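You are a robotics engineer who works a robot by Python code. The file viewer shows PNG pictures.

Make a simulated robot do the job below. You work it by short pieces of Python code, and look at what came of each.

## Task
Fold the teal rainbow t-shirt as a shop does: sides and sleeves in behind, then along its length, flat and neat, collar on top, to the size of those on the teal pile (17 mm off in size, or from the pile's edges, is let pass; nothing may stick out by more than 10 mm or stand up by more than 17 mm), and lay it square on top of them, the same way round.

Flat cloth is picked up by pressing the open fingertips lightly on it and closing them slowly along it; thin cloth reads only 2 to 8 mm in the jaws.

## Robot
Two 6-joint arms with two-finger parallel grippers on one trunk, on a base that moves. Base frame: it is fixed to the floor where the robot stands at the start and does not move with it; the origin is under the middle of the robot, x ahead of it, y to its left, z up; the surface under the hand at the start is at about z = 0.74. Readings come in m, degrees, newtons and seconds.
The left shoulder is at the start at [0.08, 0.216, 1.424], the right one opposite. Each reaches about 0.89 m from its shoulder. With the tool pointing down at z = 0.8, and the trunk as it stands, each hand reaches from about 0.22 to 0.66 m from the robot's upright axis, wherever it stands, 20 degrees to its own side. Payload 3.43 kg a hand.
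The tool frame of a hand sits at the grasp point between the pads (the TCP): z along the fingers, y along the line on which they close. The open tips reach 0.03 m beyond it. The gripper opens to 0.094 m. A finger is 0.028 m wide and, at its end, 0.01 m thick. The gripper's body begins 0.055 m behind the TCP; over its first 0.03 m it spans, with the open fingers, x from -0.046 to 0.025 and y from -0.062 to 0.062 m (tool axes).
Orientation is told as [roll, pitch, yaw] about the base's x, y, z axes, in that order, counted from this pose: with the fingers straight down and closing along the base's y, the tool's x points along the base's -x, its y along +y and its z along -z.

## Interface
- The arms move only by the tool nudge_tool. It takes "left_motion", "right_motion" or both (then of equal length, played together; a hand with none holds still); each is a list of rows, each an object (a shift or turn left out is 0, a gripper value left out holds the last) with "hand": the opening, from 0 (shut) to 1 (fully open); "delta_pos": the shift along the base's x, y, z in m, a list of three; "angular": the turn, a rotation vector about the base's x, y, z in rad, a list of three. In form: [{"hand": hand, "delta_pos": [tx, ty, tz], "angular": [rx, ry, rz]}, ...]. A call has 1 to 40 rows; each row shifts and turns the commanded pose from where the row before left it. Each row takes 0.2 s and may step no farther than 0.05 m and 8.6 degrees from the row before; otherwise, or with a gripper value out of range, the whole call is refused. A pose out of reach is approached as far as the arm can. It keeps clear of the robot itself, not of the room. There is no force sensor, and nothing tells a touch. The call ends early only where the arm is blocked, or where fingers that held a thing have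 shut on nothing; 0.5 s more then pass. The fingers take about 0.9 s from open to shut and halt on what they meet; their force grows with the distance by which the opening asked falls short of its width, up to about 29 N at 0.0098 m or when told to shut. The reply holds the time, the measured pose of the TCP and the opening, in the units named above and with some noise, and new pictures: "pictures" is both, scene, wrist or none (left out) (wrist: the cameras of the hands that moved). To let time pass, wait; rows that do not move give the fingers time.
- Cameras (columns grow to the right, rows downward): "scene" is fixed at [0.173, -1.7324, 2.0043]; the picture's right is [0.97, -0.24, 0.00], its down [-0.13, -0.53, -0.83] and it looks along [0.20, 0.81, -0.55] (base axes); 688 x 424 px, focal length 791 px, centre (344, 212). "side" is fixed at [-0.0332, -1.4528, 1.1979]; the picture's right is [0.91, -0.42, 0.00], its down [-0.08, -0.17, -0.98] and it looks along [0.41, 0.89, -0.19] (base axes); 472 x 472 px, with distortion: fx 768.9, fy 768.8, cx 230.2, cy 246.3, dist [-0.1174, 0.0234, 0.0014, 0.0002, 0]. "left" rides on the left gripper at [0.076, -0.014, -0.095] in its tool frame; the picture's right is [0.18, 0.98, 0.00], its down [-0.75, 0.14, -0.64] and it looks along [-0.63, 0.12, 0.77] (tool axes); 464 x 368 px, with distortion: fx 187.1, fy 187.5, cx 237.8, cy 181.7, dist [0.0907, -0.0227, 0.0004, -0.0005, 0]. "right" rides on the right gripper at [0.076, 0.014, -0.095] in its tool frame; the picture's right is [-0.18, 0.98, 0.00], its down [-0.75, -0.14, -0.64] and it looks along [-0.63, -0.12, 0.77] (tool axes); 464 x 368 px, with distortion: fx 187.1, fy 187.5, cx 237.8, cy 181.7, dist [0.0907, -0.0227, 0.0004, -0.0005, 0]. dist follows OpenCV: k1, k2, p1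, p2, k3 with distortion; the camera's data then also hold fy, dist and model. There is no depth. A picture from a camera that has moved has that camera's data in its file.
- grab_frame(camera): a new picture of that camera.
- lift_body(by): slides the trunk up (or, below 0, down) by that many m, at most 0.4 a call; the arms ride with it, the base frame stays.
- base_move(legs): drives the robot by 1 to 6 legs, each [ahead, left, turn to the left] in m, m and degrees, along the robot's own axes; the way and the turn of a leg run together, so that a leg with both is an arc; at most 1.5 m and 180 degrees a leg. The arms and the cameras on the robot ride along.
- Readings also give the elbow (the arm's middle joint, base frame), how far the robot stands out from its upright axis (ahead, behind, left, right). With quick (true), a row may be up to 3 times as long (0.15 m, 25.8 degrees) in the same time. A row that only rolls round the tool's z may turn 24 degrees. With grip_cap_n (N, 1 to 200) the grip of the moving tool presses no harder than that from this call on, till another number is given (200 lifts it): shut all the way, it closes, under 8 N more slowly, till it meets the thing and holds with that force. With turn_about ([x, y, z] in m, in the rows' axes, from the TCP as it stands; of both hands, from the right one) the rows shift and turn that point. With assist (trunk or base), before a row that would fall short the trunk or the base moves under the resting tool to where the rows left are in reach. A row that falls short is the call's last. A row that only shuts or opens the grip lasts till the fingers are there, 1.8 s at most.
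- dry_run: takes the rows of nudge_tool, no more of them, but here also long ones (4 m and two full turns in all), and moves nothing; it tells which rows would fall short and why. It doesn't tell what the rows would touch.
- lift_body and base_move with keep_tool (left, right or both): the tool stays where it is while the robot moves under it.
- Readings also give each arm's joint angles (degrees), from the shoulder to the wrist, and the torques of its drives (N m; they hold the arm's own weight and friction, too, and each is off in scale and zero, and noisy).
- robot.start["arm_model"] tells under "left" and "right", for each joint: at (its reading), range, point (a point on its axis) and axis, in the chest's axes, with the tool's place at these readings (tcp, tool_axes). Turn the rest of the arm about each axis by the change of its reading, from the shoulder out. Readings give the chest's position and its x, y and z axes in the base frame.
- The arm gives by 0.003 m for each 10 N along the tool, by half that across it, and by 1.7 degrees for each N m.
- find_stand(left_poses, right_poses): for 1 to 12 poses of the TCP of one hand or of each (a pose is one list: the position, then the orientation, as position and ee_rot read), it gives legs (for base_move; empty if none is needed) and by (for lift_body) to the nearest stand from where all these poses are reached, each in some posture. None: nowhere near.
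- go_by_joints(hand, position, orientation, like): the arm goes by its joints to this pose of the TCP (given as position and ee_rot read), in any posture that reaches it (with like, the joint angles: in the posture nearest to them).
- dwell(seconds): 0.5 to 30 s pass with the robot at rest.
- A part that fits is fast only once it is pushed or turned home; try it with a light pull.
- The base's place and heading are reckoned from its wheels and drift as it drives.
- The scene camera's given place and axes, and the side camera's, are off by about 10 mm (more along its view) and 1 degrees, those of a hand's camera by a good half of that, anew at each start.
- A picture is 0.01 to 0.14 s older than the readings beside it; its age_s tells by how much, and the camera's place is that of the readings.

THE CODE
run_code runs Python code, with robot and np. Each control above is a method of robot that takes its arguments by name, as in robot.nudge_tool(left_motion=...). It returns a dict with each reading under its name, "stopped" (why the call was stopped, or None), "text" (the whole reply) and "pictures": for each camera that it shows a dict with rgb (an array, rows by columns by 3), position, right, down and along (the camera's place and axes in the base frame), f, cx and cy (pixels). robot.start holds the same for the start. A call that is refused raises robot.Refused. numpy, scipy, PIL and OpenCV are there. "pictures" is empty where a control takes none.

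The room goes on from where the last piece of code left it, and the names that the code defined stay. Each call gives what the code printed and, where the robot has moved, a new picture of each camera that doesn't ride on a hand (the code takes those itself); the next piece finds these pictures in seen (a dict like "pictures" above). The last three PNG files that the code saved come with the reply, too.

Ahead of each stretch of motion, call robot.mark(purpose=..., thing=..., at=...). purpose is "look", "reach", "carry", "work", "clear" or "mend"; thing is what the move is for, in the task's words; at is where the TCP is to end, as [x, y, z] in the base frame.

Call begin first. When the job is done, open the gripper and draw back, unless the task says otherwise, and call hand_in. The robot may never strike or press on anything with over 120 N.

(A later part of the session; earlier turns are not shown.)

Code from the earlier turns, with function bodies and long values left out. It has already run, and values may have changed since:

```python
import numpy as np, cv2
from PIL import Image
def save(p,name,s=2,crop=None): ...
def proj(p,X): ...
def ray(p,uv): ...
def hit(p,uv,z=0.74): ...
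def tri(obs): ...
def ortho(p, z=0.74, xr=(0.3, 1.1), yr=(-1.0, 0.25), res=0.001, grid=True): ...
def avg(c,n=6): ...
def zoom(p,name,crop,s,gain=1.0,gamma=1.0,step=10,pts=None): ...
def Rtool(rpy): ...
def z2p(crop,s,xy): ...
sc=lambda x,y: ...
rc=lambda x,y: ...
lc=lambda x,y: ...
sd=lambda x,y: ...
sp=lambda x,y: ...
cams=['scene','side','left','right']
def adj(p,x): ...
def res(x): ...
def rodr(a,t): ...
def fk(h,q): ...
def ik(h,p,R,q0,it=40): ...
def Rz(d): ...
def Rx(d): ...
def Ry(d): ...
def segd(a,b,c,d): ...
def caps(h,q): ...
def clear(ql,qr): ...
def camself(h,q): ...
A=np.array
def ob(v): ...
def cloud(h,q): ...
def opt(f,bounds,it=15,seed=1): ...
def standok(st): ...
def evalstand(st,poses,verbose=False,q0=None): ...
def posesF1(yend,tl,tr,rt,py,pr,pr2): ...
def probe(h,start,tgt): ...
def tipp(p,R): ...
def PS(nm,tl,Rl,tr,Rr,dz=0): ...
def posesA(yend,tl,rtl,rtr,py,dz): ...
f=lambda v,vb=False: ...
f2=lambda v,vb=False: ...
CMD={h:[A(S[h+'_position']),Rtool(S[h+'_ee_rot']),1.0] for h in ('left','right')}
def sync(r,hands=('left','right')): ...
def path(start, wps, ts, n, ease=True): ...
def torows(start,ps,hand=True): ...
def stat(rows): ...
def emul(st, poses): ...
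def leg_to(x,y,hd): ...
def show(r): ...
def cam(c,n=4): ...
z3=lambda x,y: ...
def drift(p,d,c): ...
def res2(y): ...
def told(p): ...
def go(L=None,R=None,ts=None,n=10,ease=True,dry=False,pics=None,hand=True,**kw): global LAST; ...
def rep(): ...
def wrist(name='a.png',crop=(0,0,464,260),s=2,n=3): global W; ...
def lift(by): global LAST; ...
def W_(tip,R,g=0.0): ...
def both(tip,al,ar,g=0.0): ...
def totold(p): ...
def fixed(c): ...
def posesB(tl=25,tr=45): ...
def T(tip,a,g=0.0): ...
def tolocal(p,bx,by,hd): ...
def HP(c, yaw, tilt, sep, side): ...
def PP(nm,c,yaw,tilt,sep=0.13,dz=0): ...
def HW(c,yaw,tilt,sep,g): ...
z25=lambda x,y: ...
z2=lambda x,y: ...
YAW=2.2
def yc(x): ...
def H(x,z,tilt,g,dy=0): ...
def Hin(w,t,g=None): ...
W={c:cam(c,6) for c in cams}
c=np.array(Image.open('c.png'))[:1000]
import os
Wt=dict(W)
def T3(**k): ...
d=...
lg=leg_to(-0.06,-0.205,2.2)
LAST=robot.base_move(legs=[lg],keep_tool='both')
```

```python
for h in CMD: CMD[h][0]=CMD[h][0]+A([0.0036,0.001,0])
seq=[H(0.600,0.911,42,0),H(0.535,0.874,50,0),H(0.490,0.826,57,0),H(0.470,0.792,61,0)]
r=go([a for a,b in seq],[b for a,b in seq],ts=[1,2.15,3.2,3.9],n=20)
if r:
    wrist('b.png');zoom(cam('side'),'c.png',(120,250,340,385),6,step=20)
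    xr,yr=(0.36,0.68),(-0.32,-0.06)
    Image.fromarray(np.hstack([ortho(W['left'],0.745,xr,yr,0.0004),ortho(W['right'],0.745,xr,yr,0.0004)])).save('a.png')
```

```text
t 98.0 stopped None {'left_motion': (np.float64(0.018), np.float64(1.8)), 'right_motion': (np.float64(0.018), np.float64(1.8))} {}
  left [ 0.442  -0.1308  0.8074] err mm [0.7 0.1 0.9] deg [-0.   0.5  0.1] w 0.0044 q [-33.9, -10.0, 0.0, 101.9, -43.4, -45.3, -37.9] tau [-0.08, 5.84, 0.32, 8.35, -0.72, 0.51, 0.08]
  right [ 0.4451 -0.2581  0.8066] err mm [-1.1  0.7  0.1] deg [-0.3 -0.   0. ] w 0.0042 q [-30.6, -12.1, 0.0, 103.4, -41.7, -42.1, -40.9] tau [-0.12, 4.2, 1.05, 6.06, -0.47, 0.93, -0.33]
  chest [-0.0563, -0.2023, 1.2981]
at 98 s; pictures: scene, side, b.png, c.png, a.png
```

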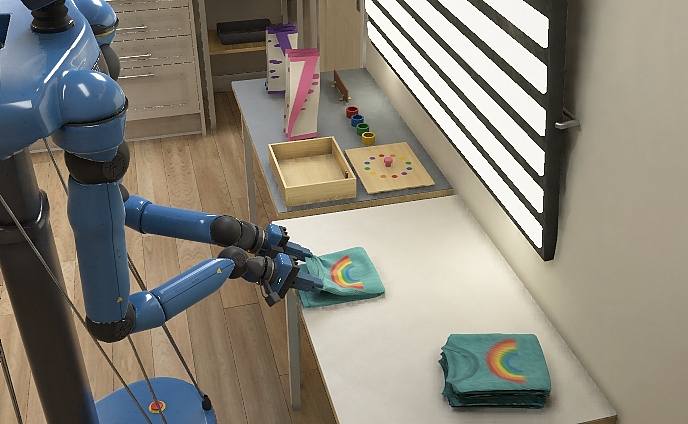

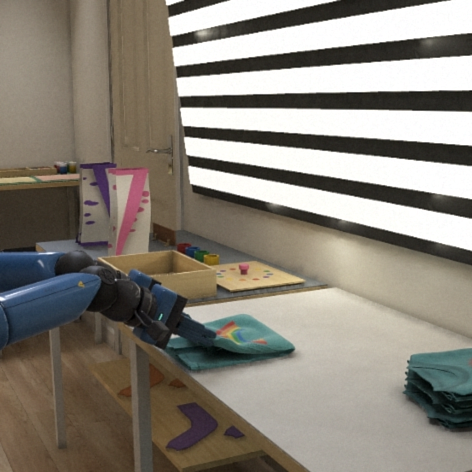

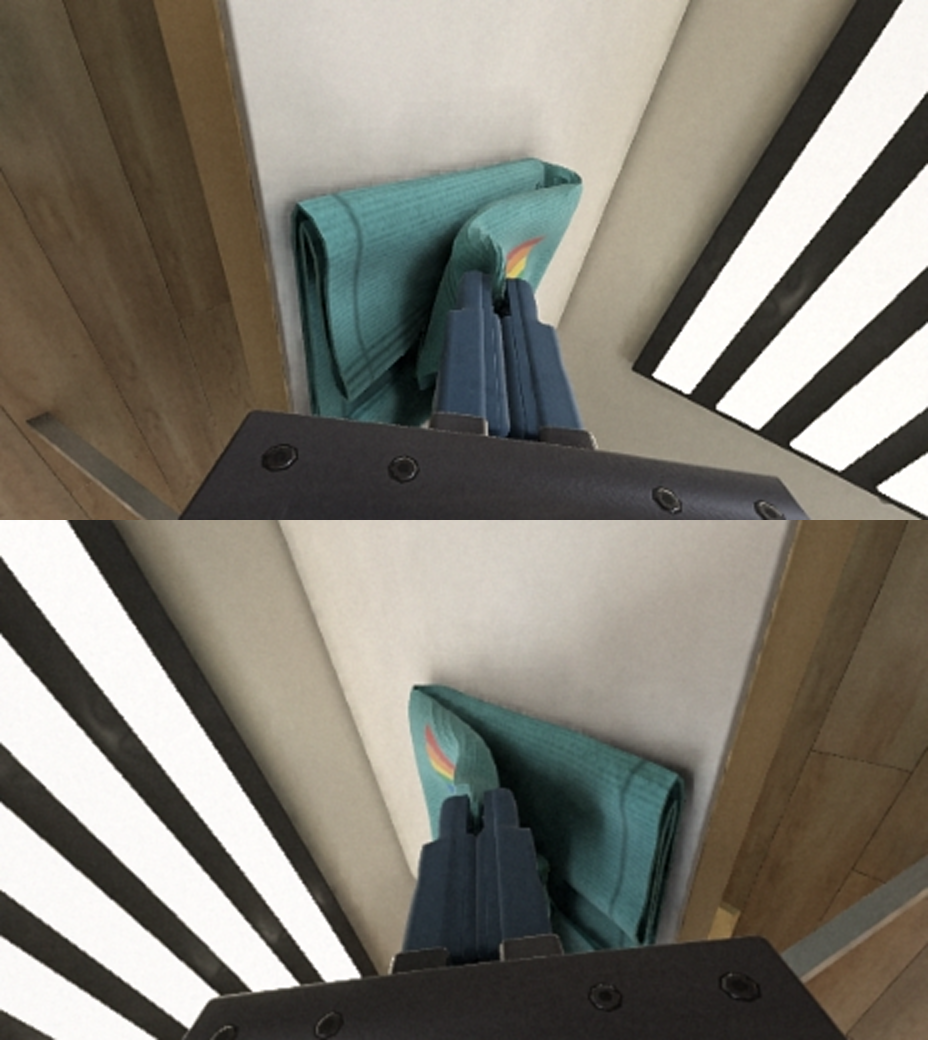

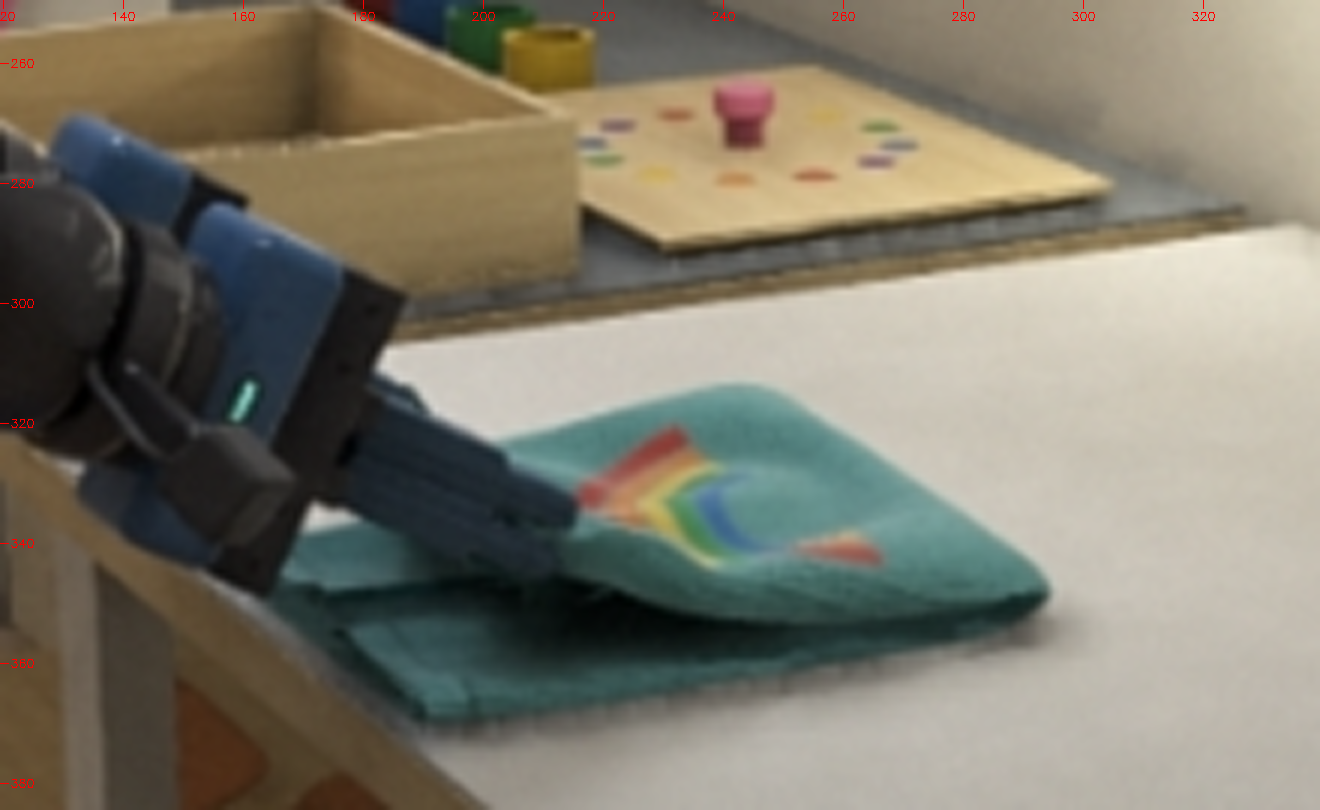

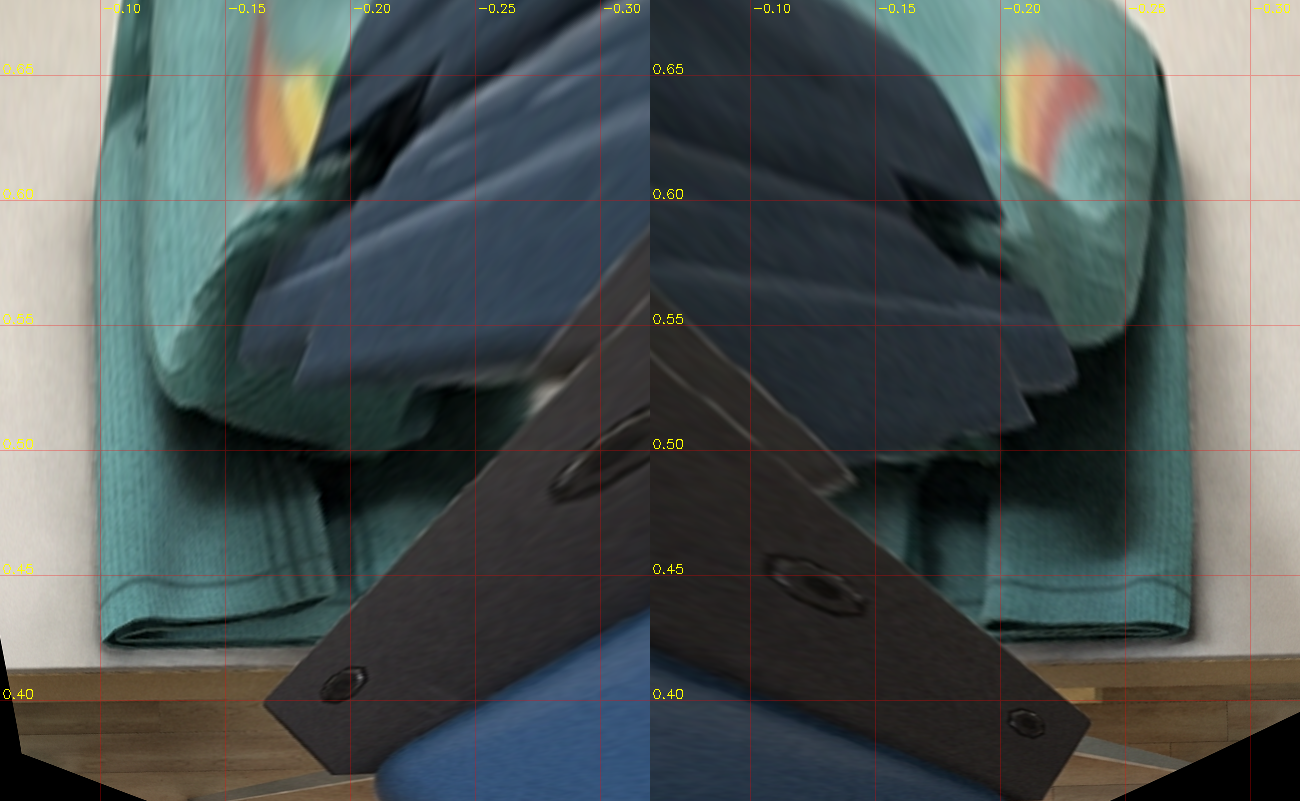

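```python
Wprev=W
seq=[H(0.466,0.772,65,0,0.004),H(0.456,0.766,68,0,0.004)]
r=go([a for a,b in seq],[b for a,b in seq],ts=[1,1.8],n=8)
if r:
    wrist('b.png');zoom(cam('side'),'c.png',(120,250,340,385),6,step=20)
    Image.fromarray(np.hstack([ortho(W['left'],0.745,xr,yr,0.0004),ortho(W['right'],0.745,xr,yr,0.0004)])).save('a.png')
```

```text
t 100.0 stopped None {'left_motion': (np.float64(0.006), np.float64(1.1)), 'right_motion': (np.float64(0.006), np.float64(1.1))} {}
  left [ 0.4261 -0.1274  0.779 ] err mm [0.4 0.1 1.8] deg [-0.2  0.5 -0.1] w 0.0044 q [-36.2, -12.5, 0.0, 94.9, -62.8, -37.8, -17.2] tau [0.62, 5.09, 0.82, 8.55, -0.53, 0.18, -0.02]
  right [ 0.4296 -0.2558  0.7772] err mm [-1.1 -0.4 -0. ] deg [-0.1 -0.2  0. ] w 0.0039 q [-34.0, -13.9, 0.0, 95.3, -64.0, -35.2, -16.9] tau [-0.13, 3.35, 1.31, 5.69, -0.51, 0.33, -0.37]
  chest [-0.0565, -0.2023, 1.2981]
at 100 s; pictures: scene, side, b.png, c.png, a.png
```

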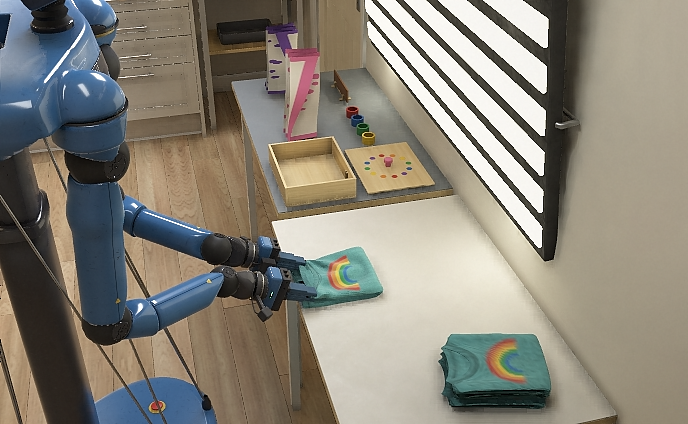

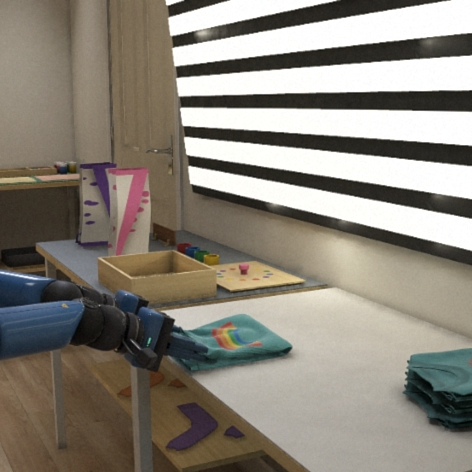

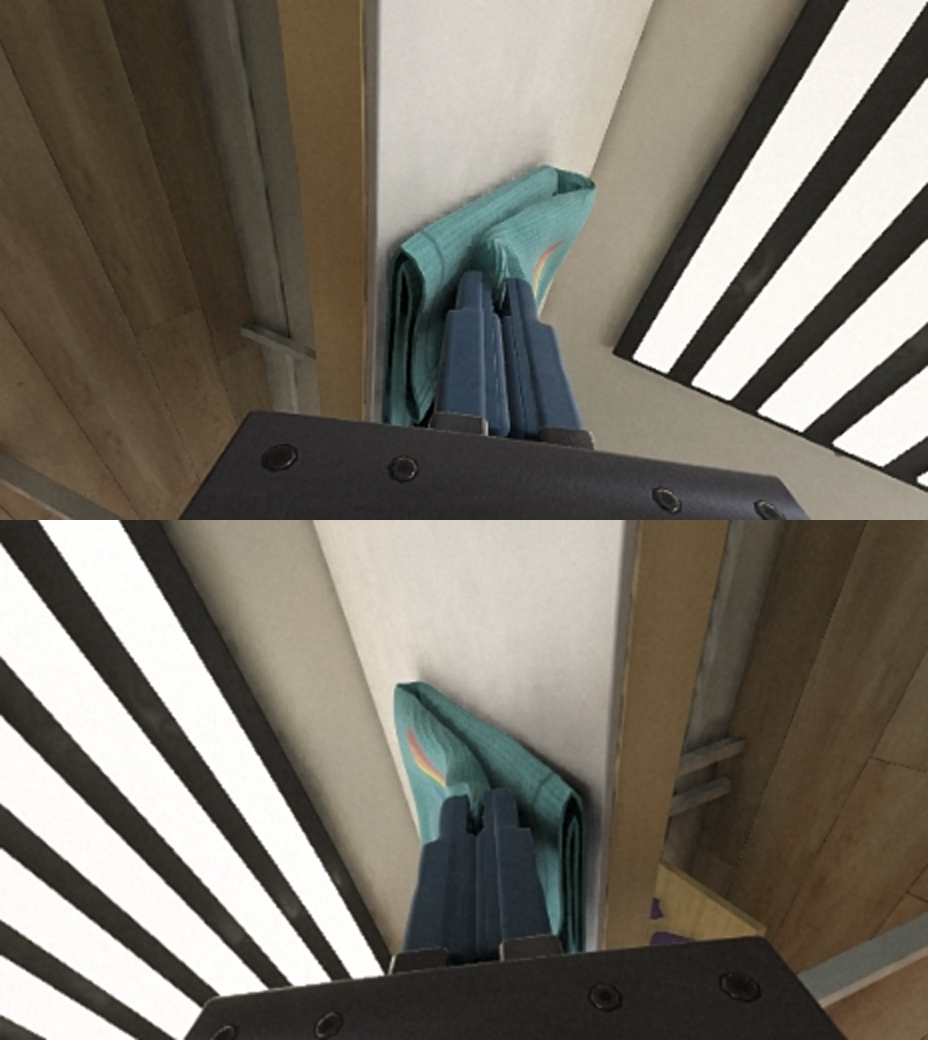

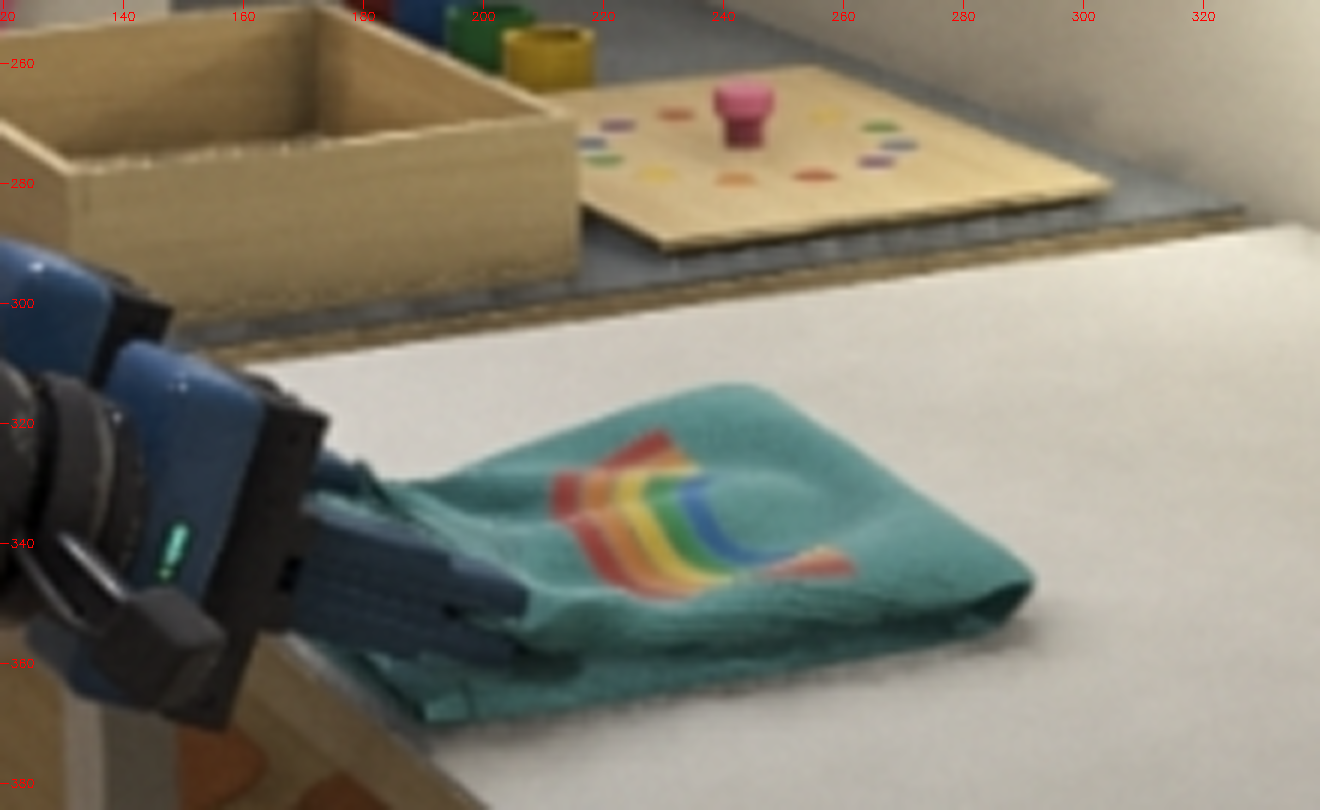

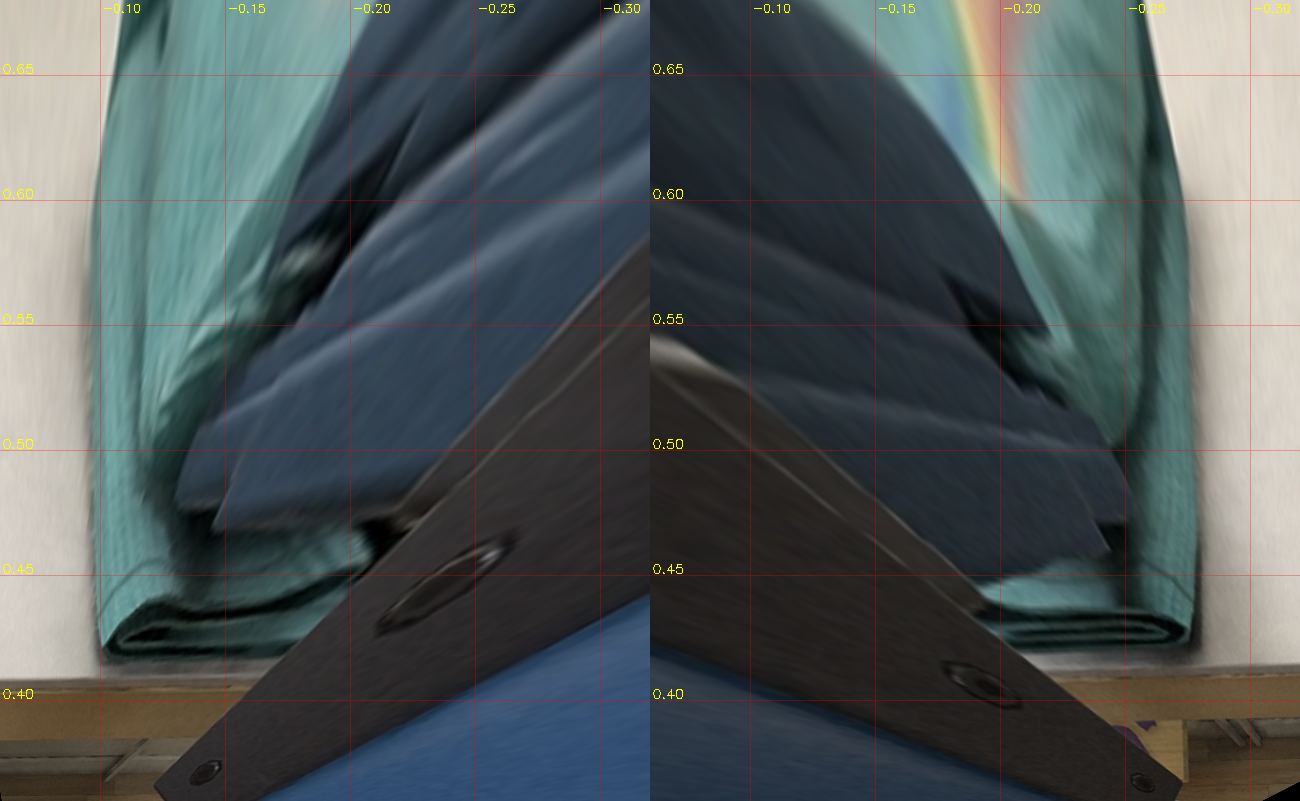

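```python
robot.mark(purpose='clear',thing='teal rainbow t-shirt',at=[0.37,-0.128,0.80])
seq=[H(0.458,0.7705,68,0.13,0.004),H(0.459,0.7755,68,0.25,0.004),H(0.445,0.776,68,0.27,0.004),H(0.410,0.773,66,0.27,0.004),H(0.388,0.775,62,0.27,0.004),H(0.385,0.80,55,0.27,0.004)]
r=go([a for a,b in seq],[b for a,b in seq],ts=[2,4,6,9.5,12,15],n=15,ease=False)
if r:
    wrist('b.png',n=5);zoom(cam('side',5),'c.png',(120,290,320,385),7,step=20)
    zoom(cam('scene',5),'a.png',(270,230,400,320),10,step=10)
```

```text
t 103.5 stopped None {'left_motion': (np.float64(0.013), np.float64(2.6)), 'right_motion': (np.float64(0.013), np.float64(2.6))} {}
  left [ 0.3584 -0.1302  0.819 ] err mm [ 0.4 -0.1  1.8] deg [-0.2  0.4 -0.2] w 0.0239 q [-42.9, -19.7, 0.0, 115.1, -41.2, -57.2, -36.3] tau [-0.67, 3.21, 1.19, 7.68, -0.72, 0.66, 0.06]
  right [ 0.3618 -0.2579  0.8178] err mm [-1.1  0.1  0.6] deg [-0.3 -0.1  0.1] w 0.0247 q [-40.8, -21.4, 0.0, 115.9, -40.9, -54.9, -37.6] tau [0.05, 2.58, 0.95, 5.54, -0.54, 0.7, -0.38]
  chest [-0.0564, -0.2023, 1.2981]
at 103 s; pictures: scene, side, b.png, c.png, a.png
```

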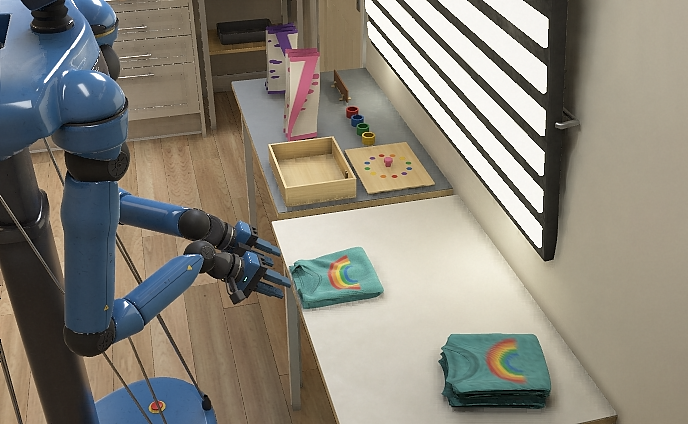

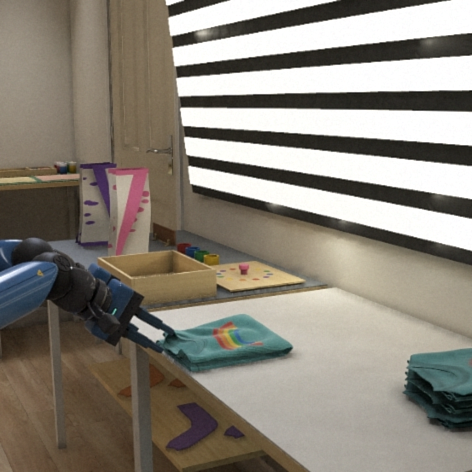

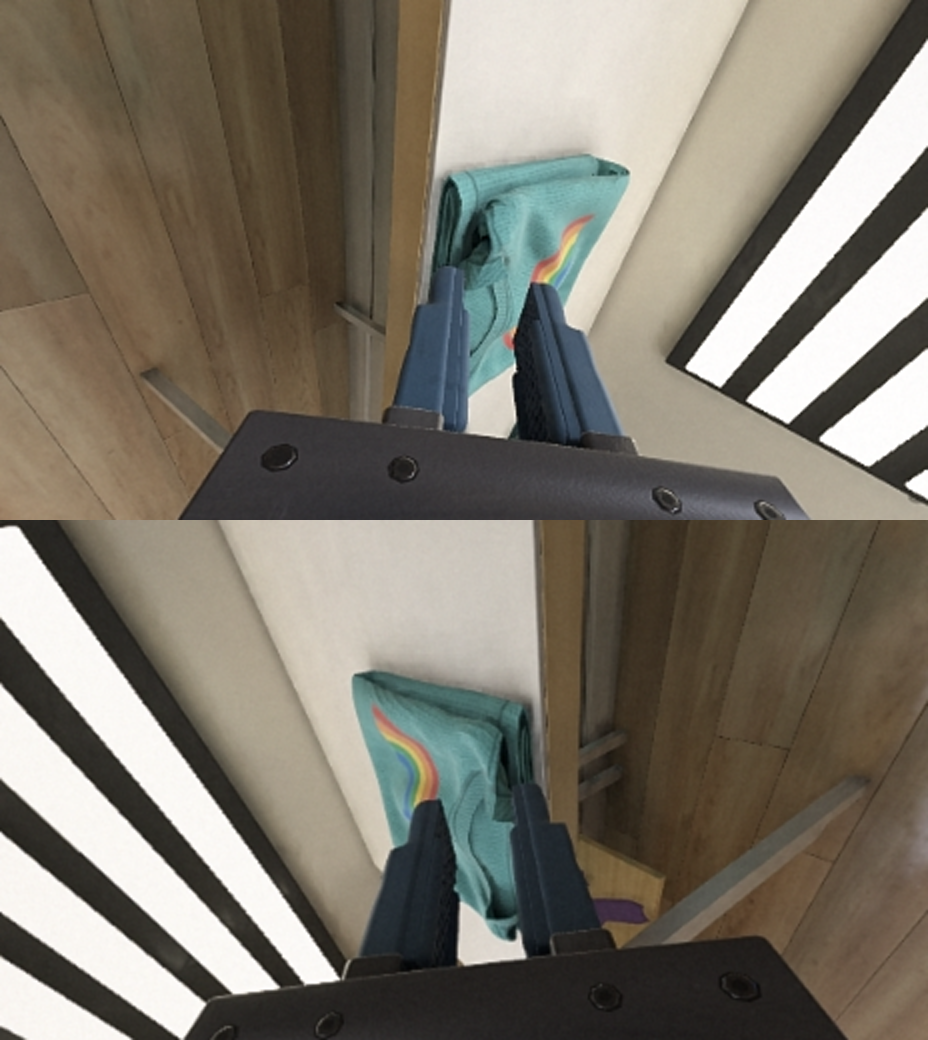

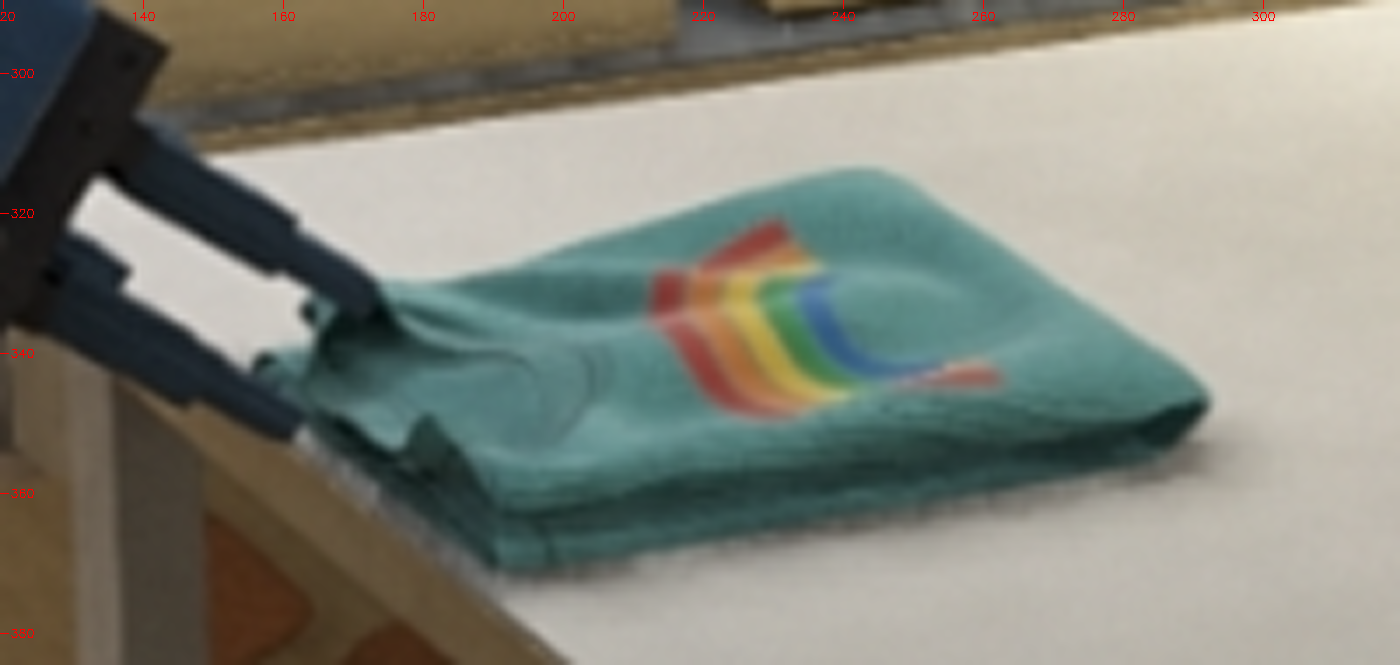

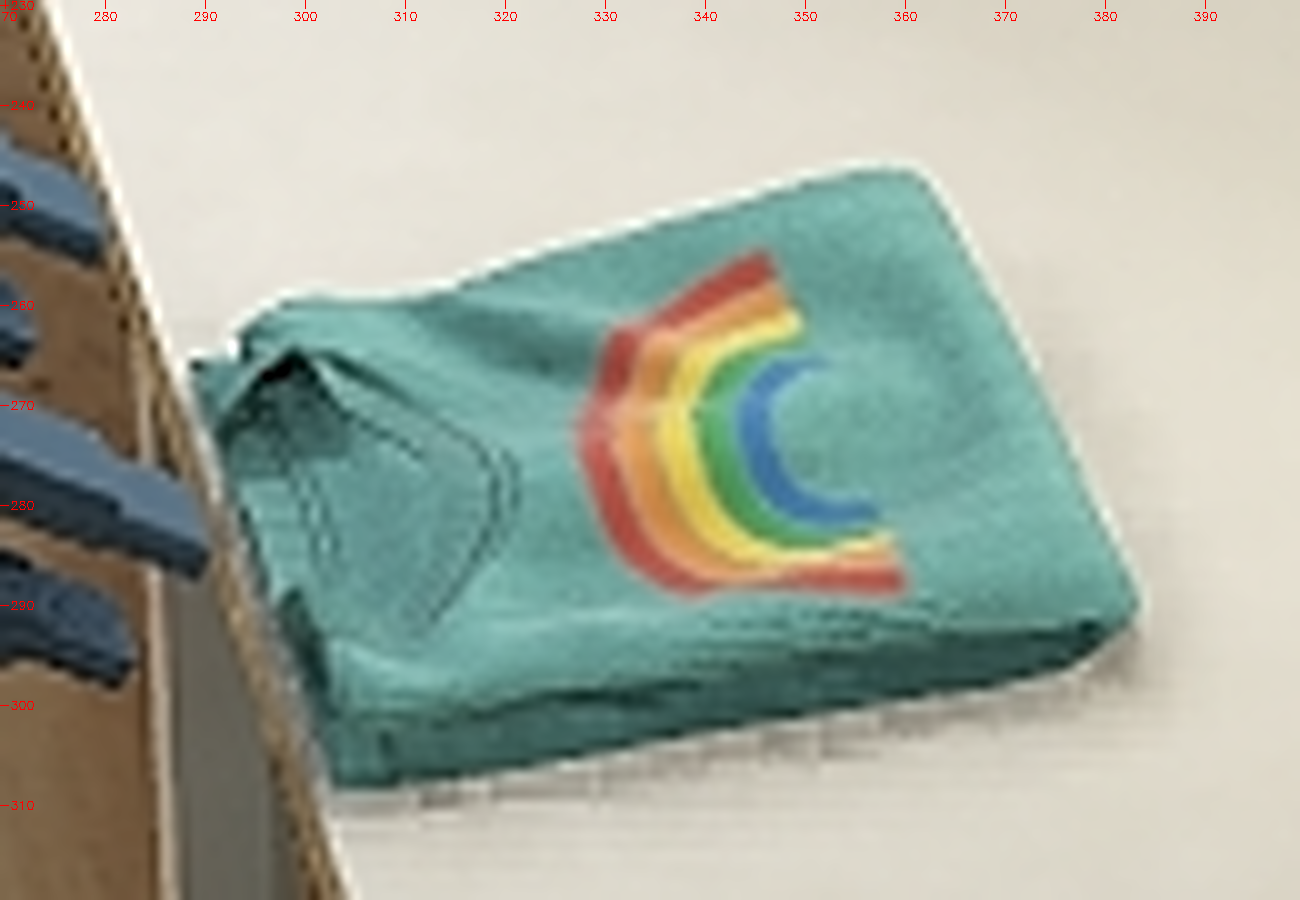

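```python
W={c:cam(c,8) for c in cams}
zoom(W['left'],'a.png',(200,65,330,205),8,step=10,gamma=0.8)
zoom(W['right'],'b.png',(165,65,290,220),7,step=10,gamma=0.8)
Wt=dict(W);Wt['scene']=totold(W['scene']);Wt['side']=totold(W['side'])
a10=lambda x,y:z2p((270,230),10,(x,y));s7=lambda x,y:z2p((120,290),7,(x,y))
def T3(**k):
    X,e=tri([(Wt[c],A(v,float)) for c,v in k.items()]);return np.round(X,4),np.array(e).tolist()
print('rbL',T3(scene=a10(766,248),side=s7(781,217)))
print('rbR',T3(scene=a10(908,593),side=s7(1003,383)))
print('rbtop',T3(scene=a10(575,435),side=s7(648,318)))
print('blueL',T3(scene=a10(826,357),side=s7(832,280)))
print('blueR',T3(scene=a10(878,515),side=s7(945,372)))
print('collarlow',T3(scene=a10(505,490),side=s7(590,385)))
print('collarR',T3(scene=a10(290,590),side=s7(428,413)))
print('farL',T3(scene=a10(890,168),side=s7(870,167)))
print('farR',T3(scene=a10(1140,600),side=s7(1210,400)))
print('hemR',T3(scene=a10(332,785),side=s7(500,572)))
```

```text
rbL (array([ 0.5728, -0.1261,  0.7755]), [[0.2, 0.0], [-0.2, -0.1]])
rbR (array([ 0.5755, -0.2593,  0.7646]), [[-0.0, -0.1], [0.1, 0.0]])
rbtop (array([ 0.5074, -0.1851,  0.7711]), [[-0.1, -0.1], [0.2, 0.0]])
blueL (array([ 0.5781, -0.1559,  0.763 ]), [[-1.0, -0.6], [1.5, 0.6]])
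blueR (array([ 0.5796, -0.2159,  0.7547]), [[0.2, 0.0], [-0.2, -0.1]])
collarlow (array([ 0.4902, -0.1833,  0.7548]), [[0.2, 0.0], [-0.3, -0.1]])
collarR (array([ 0.4266, -0.2286,  0.7699]), [[0.4, 0.1], [-0.6, -0.2]])
farL (array([ 0.6115, -0.1043,  0.7795]), [[0.0, -0.1], [-0.0, -0.0]])
farR (array([ 0.6356, -0.261 ,  0.7517]), [[0.1, -0.0], [-0.1, -0.1]])
hemR (array([ 0.4283, -0.2705,  0.7409]), [[0.6, 0.2], [-0.8, -0.3]])
at 103 s; pictures: a.png, b.png
```

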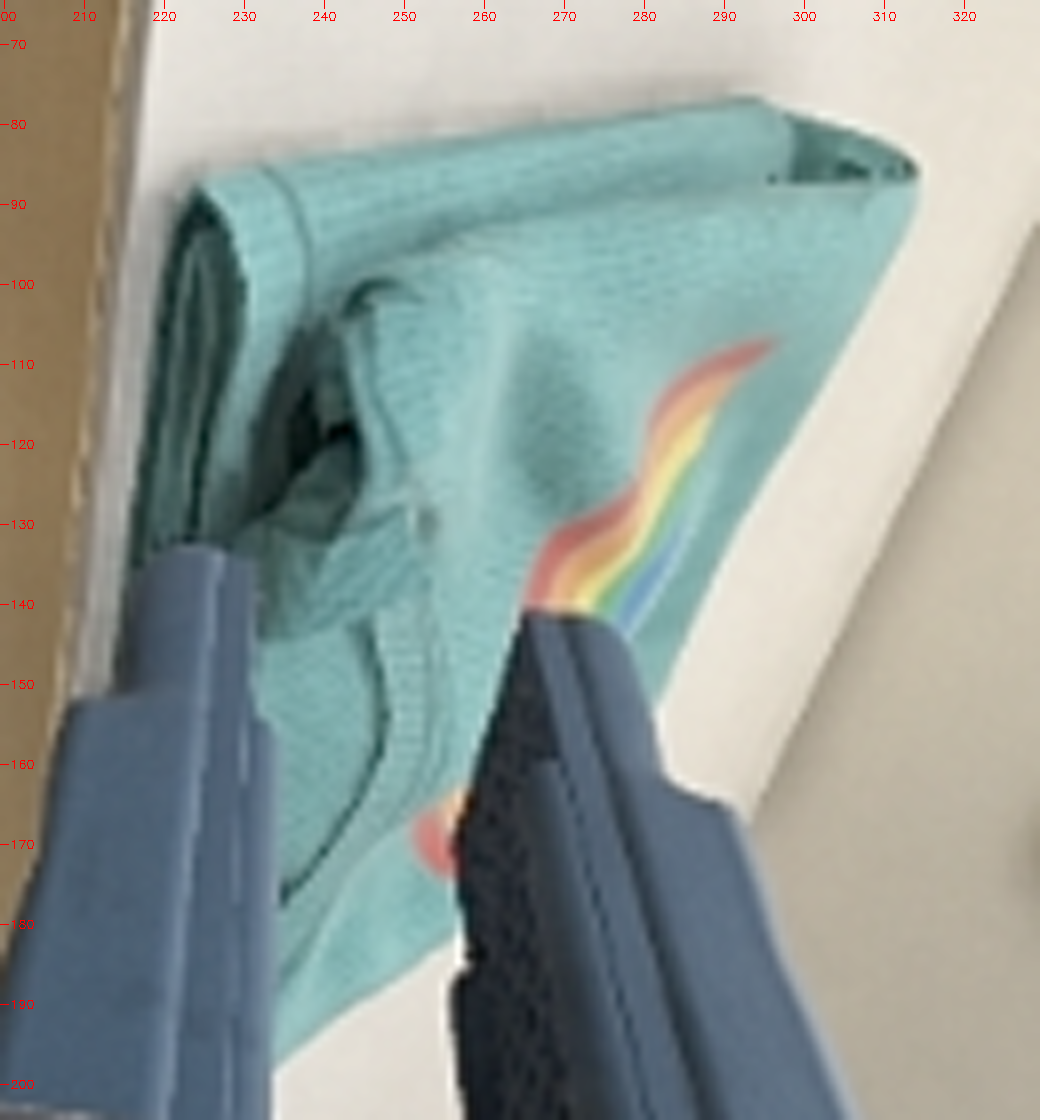

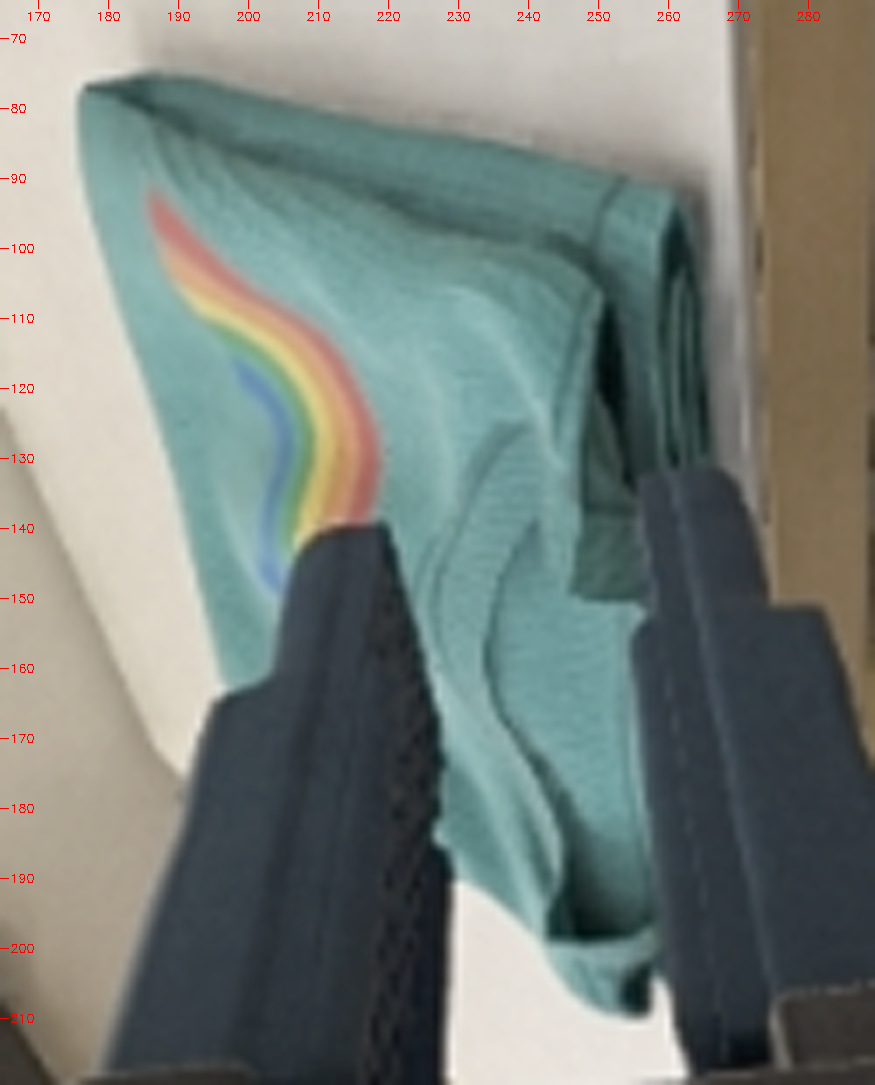

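```python
def HH(x,y,z,tilt,g,sep=0.14): return HW([x,y,z],YAW,tilt,sep,g)
robot.mark(purpose='work',thing='teal rainbow t-shirt: pat the folds flat',at=[0.588,-0.116,0.78])
seq=[HH(0.45,-0.188,0.822,38,0.42),HH(0.56,-0.186,0.815,8,0.47),HH(0.589,-0.185,0.792,0,0.47),HH(0.589,-0.185,0.7485,0,0.47)]
r=go([a for a,b in seq],[b for a,b in seq],ts=[1,2,2.6,3.8],n=20)
if r:
    wrist('b.png');zoom(cam('side'),'c.png',(120,290,320,385),7,step=20)
```

```text
t 108.5 stopped None {'left_motion': (np.float64(0.034), np.float64(8.2)), 'right_motion': (np.float64(0.034), np.float64(8.2))} {}
  left [ 0.5871 -0.115   0.7818] err mm [0.8 0.1 3.3] deg [-0.2  0.3 -0.1] w 0.0434 q [-14.9, 43.7, 0.0, 39.4, 0.3, -83.4, -75.1] tau [-0.33, 18.78, 0.44, 6.59, 0.01, -0.03, 0.01]
  right [ 0.5905 -0.2547  0.7805] err mm [-1.2  0.2  2. ] deg [ 0.  -0.5  0.3] w 0.0416 q [-13.9, 41.4, 0.0, 43.4, -0.1, -84.4, -76.5] tau [-0.65, 13.14, 0.97, 4.24, -0.1, 0.02, -0.29]
  chest [-0.057, -0.2024, 1.2981]
at 109 s; pictures: scene, side, b.png, c.png
```

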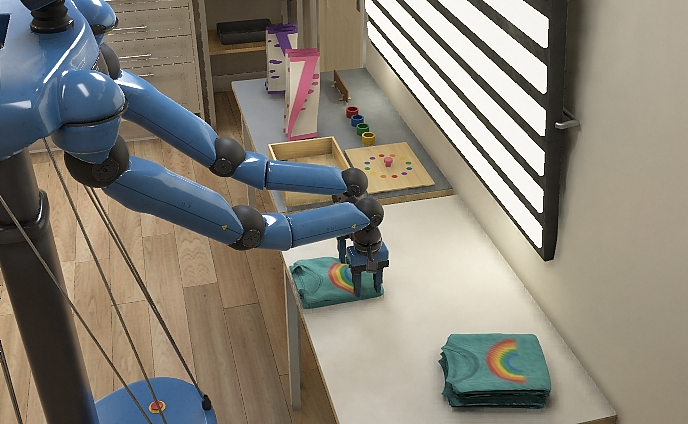

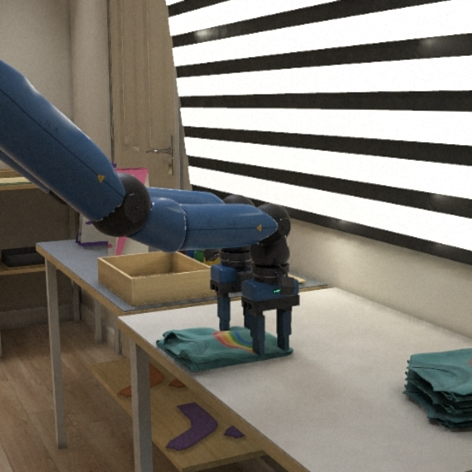

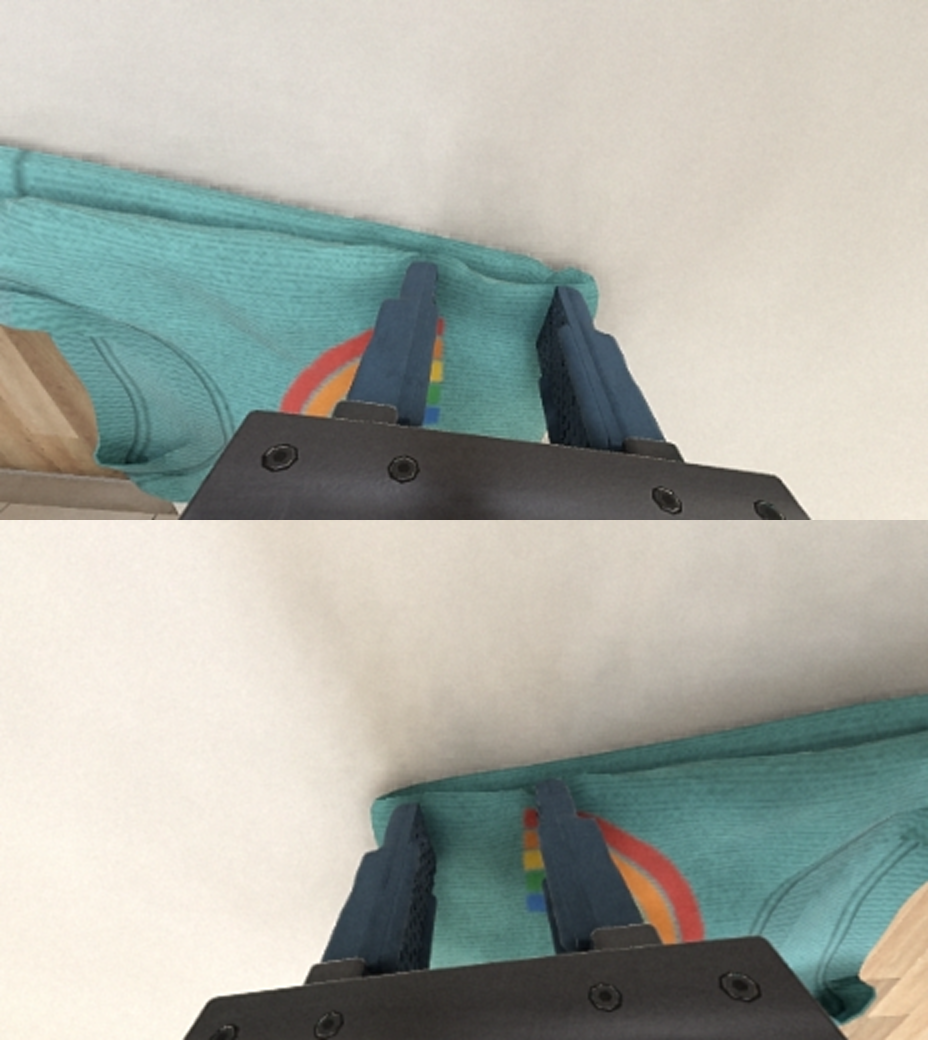

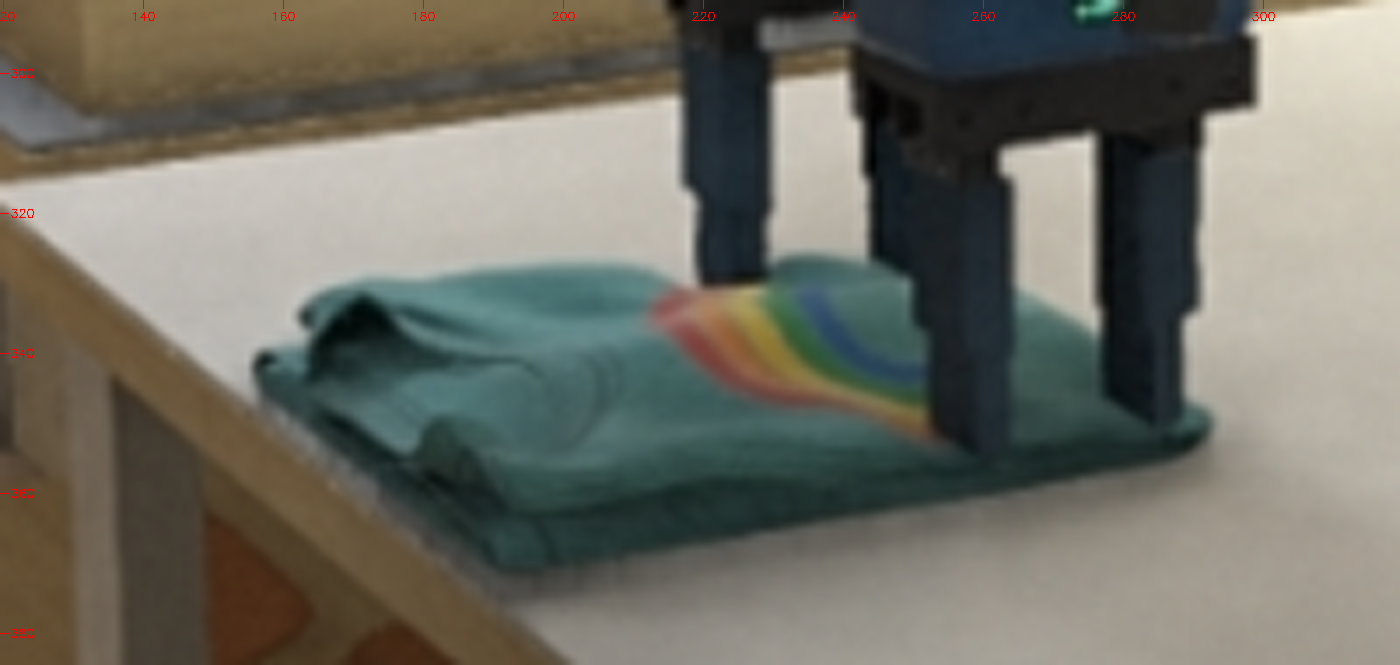

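```python
seq=[HH(0.586,-0.185,0.782,0,0.47,0.136),HH(0.54,-0.186,0.80,0,0.47,0.13),HH(0.495,-0.187,0.795,0,0.47,0.128)]
r=go([a for a,b in seq],[b for a,b in seq],ts=[1,1.8,2.6],n=9)
if r:
    wrist('b.png',n=5);zoom(cam('side',5),'c.png',(120,290,320,385),7,step=20)
    zoom(cam('scene',5),'a.png',(270,230,400,320),10,step=10)
```

```text
t 110.9 stopped None {'left_motion': (np.float64(0.025), np.float64(0.0)), 'right_motion': (np.float64(0.025), np.float64(0.0))} {}
  left [ 0.493  -0.1235  0.8259] err mm [ 0.5 -0.5  0.9] deg [-0.1  0.4 -0.1] w 0.0434 q [-18.3, 24.2, 0.0, 81.1, 0.3, -105.7, -71.6] tau [0.44, 15.99, 0.79, 7.48, 0.1, -0.17, 0.03]
  right [ 0.4967 -0.2515  0.8248] err mm [-0.8 -0.5 -0.2] deg [ 0.  -0.5  0.3] w 0.0434 q [-17.3, 23.0, 0.0, 82.8, -0.2, -105.4, -73.1] tau [-0.38, 11.29, 1.57, 4.99, -0.02, -0.16, -0.37]
  chest [-0.0561, -0.2024, 1.2981]
at 111 s; pictures: scene, side, b.png, c.png, a.png
```

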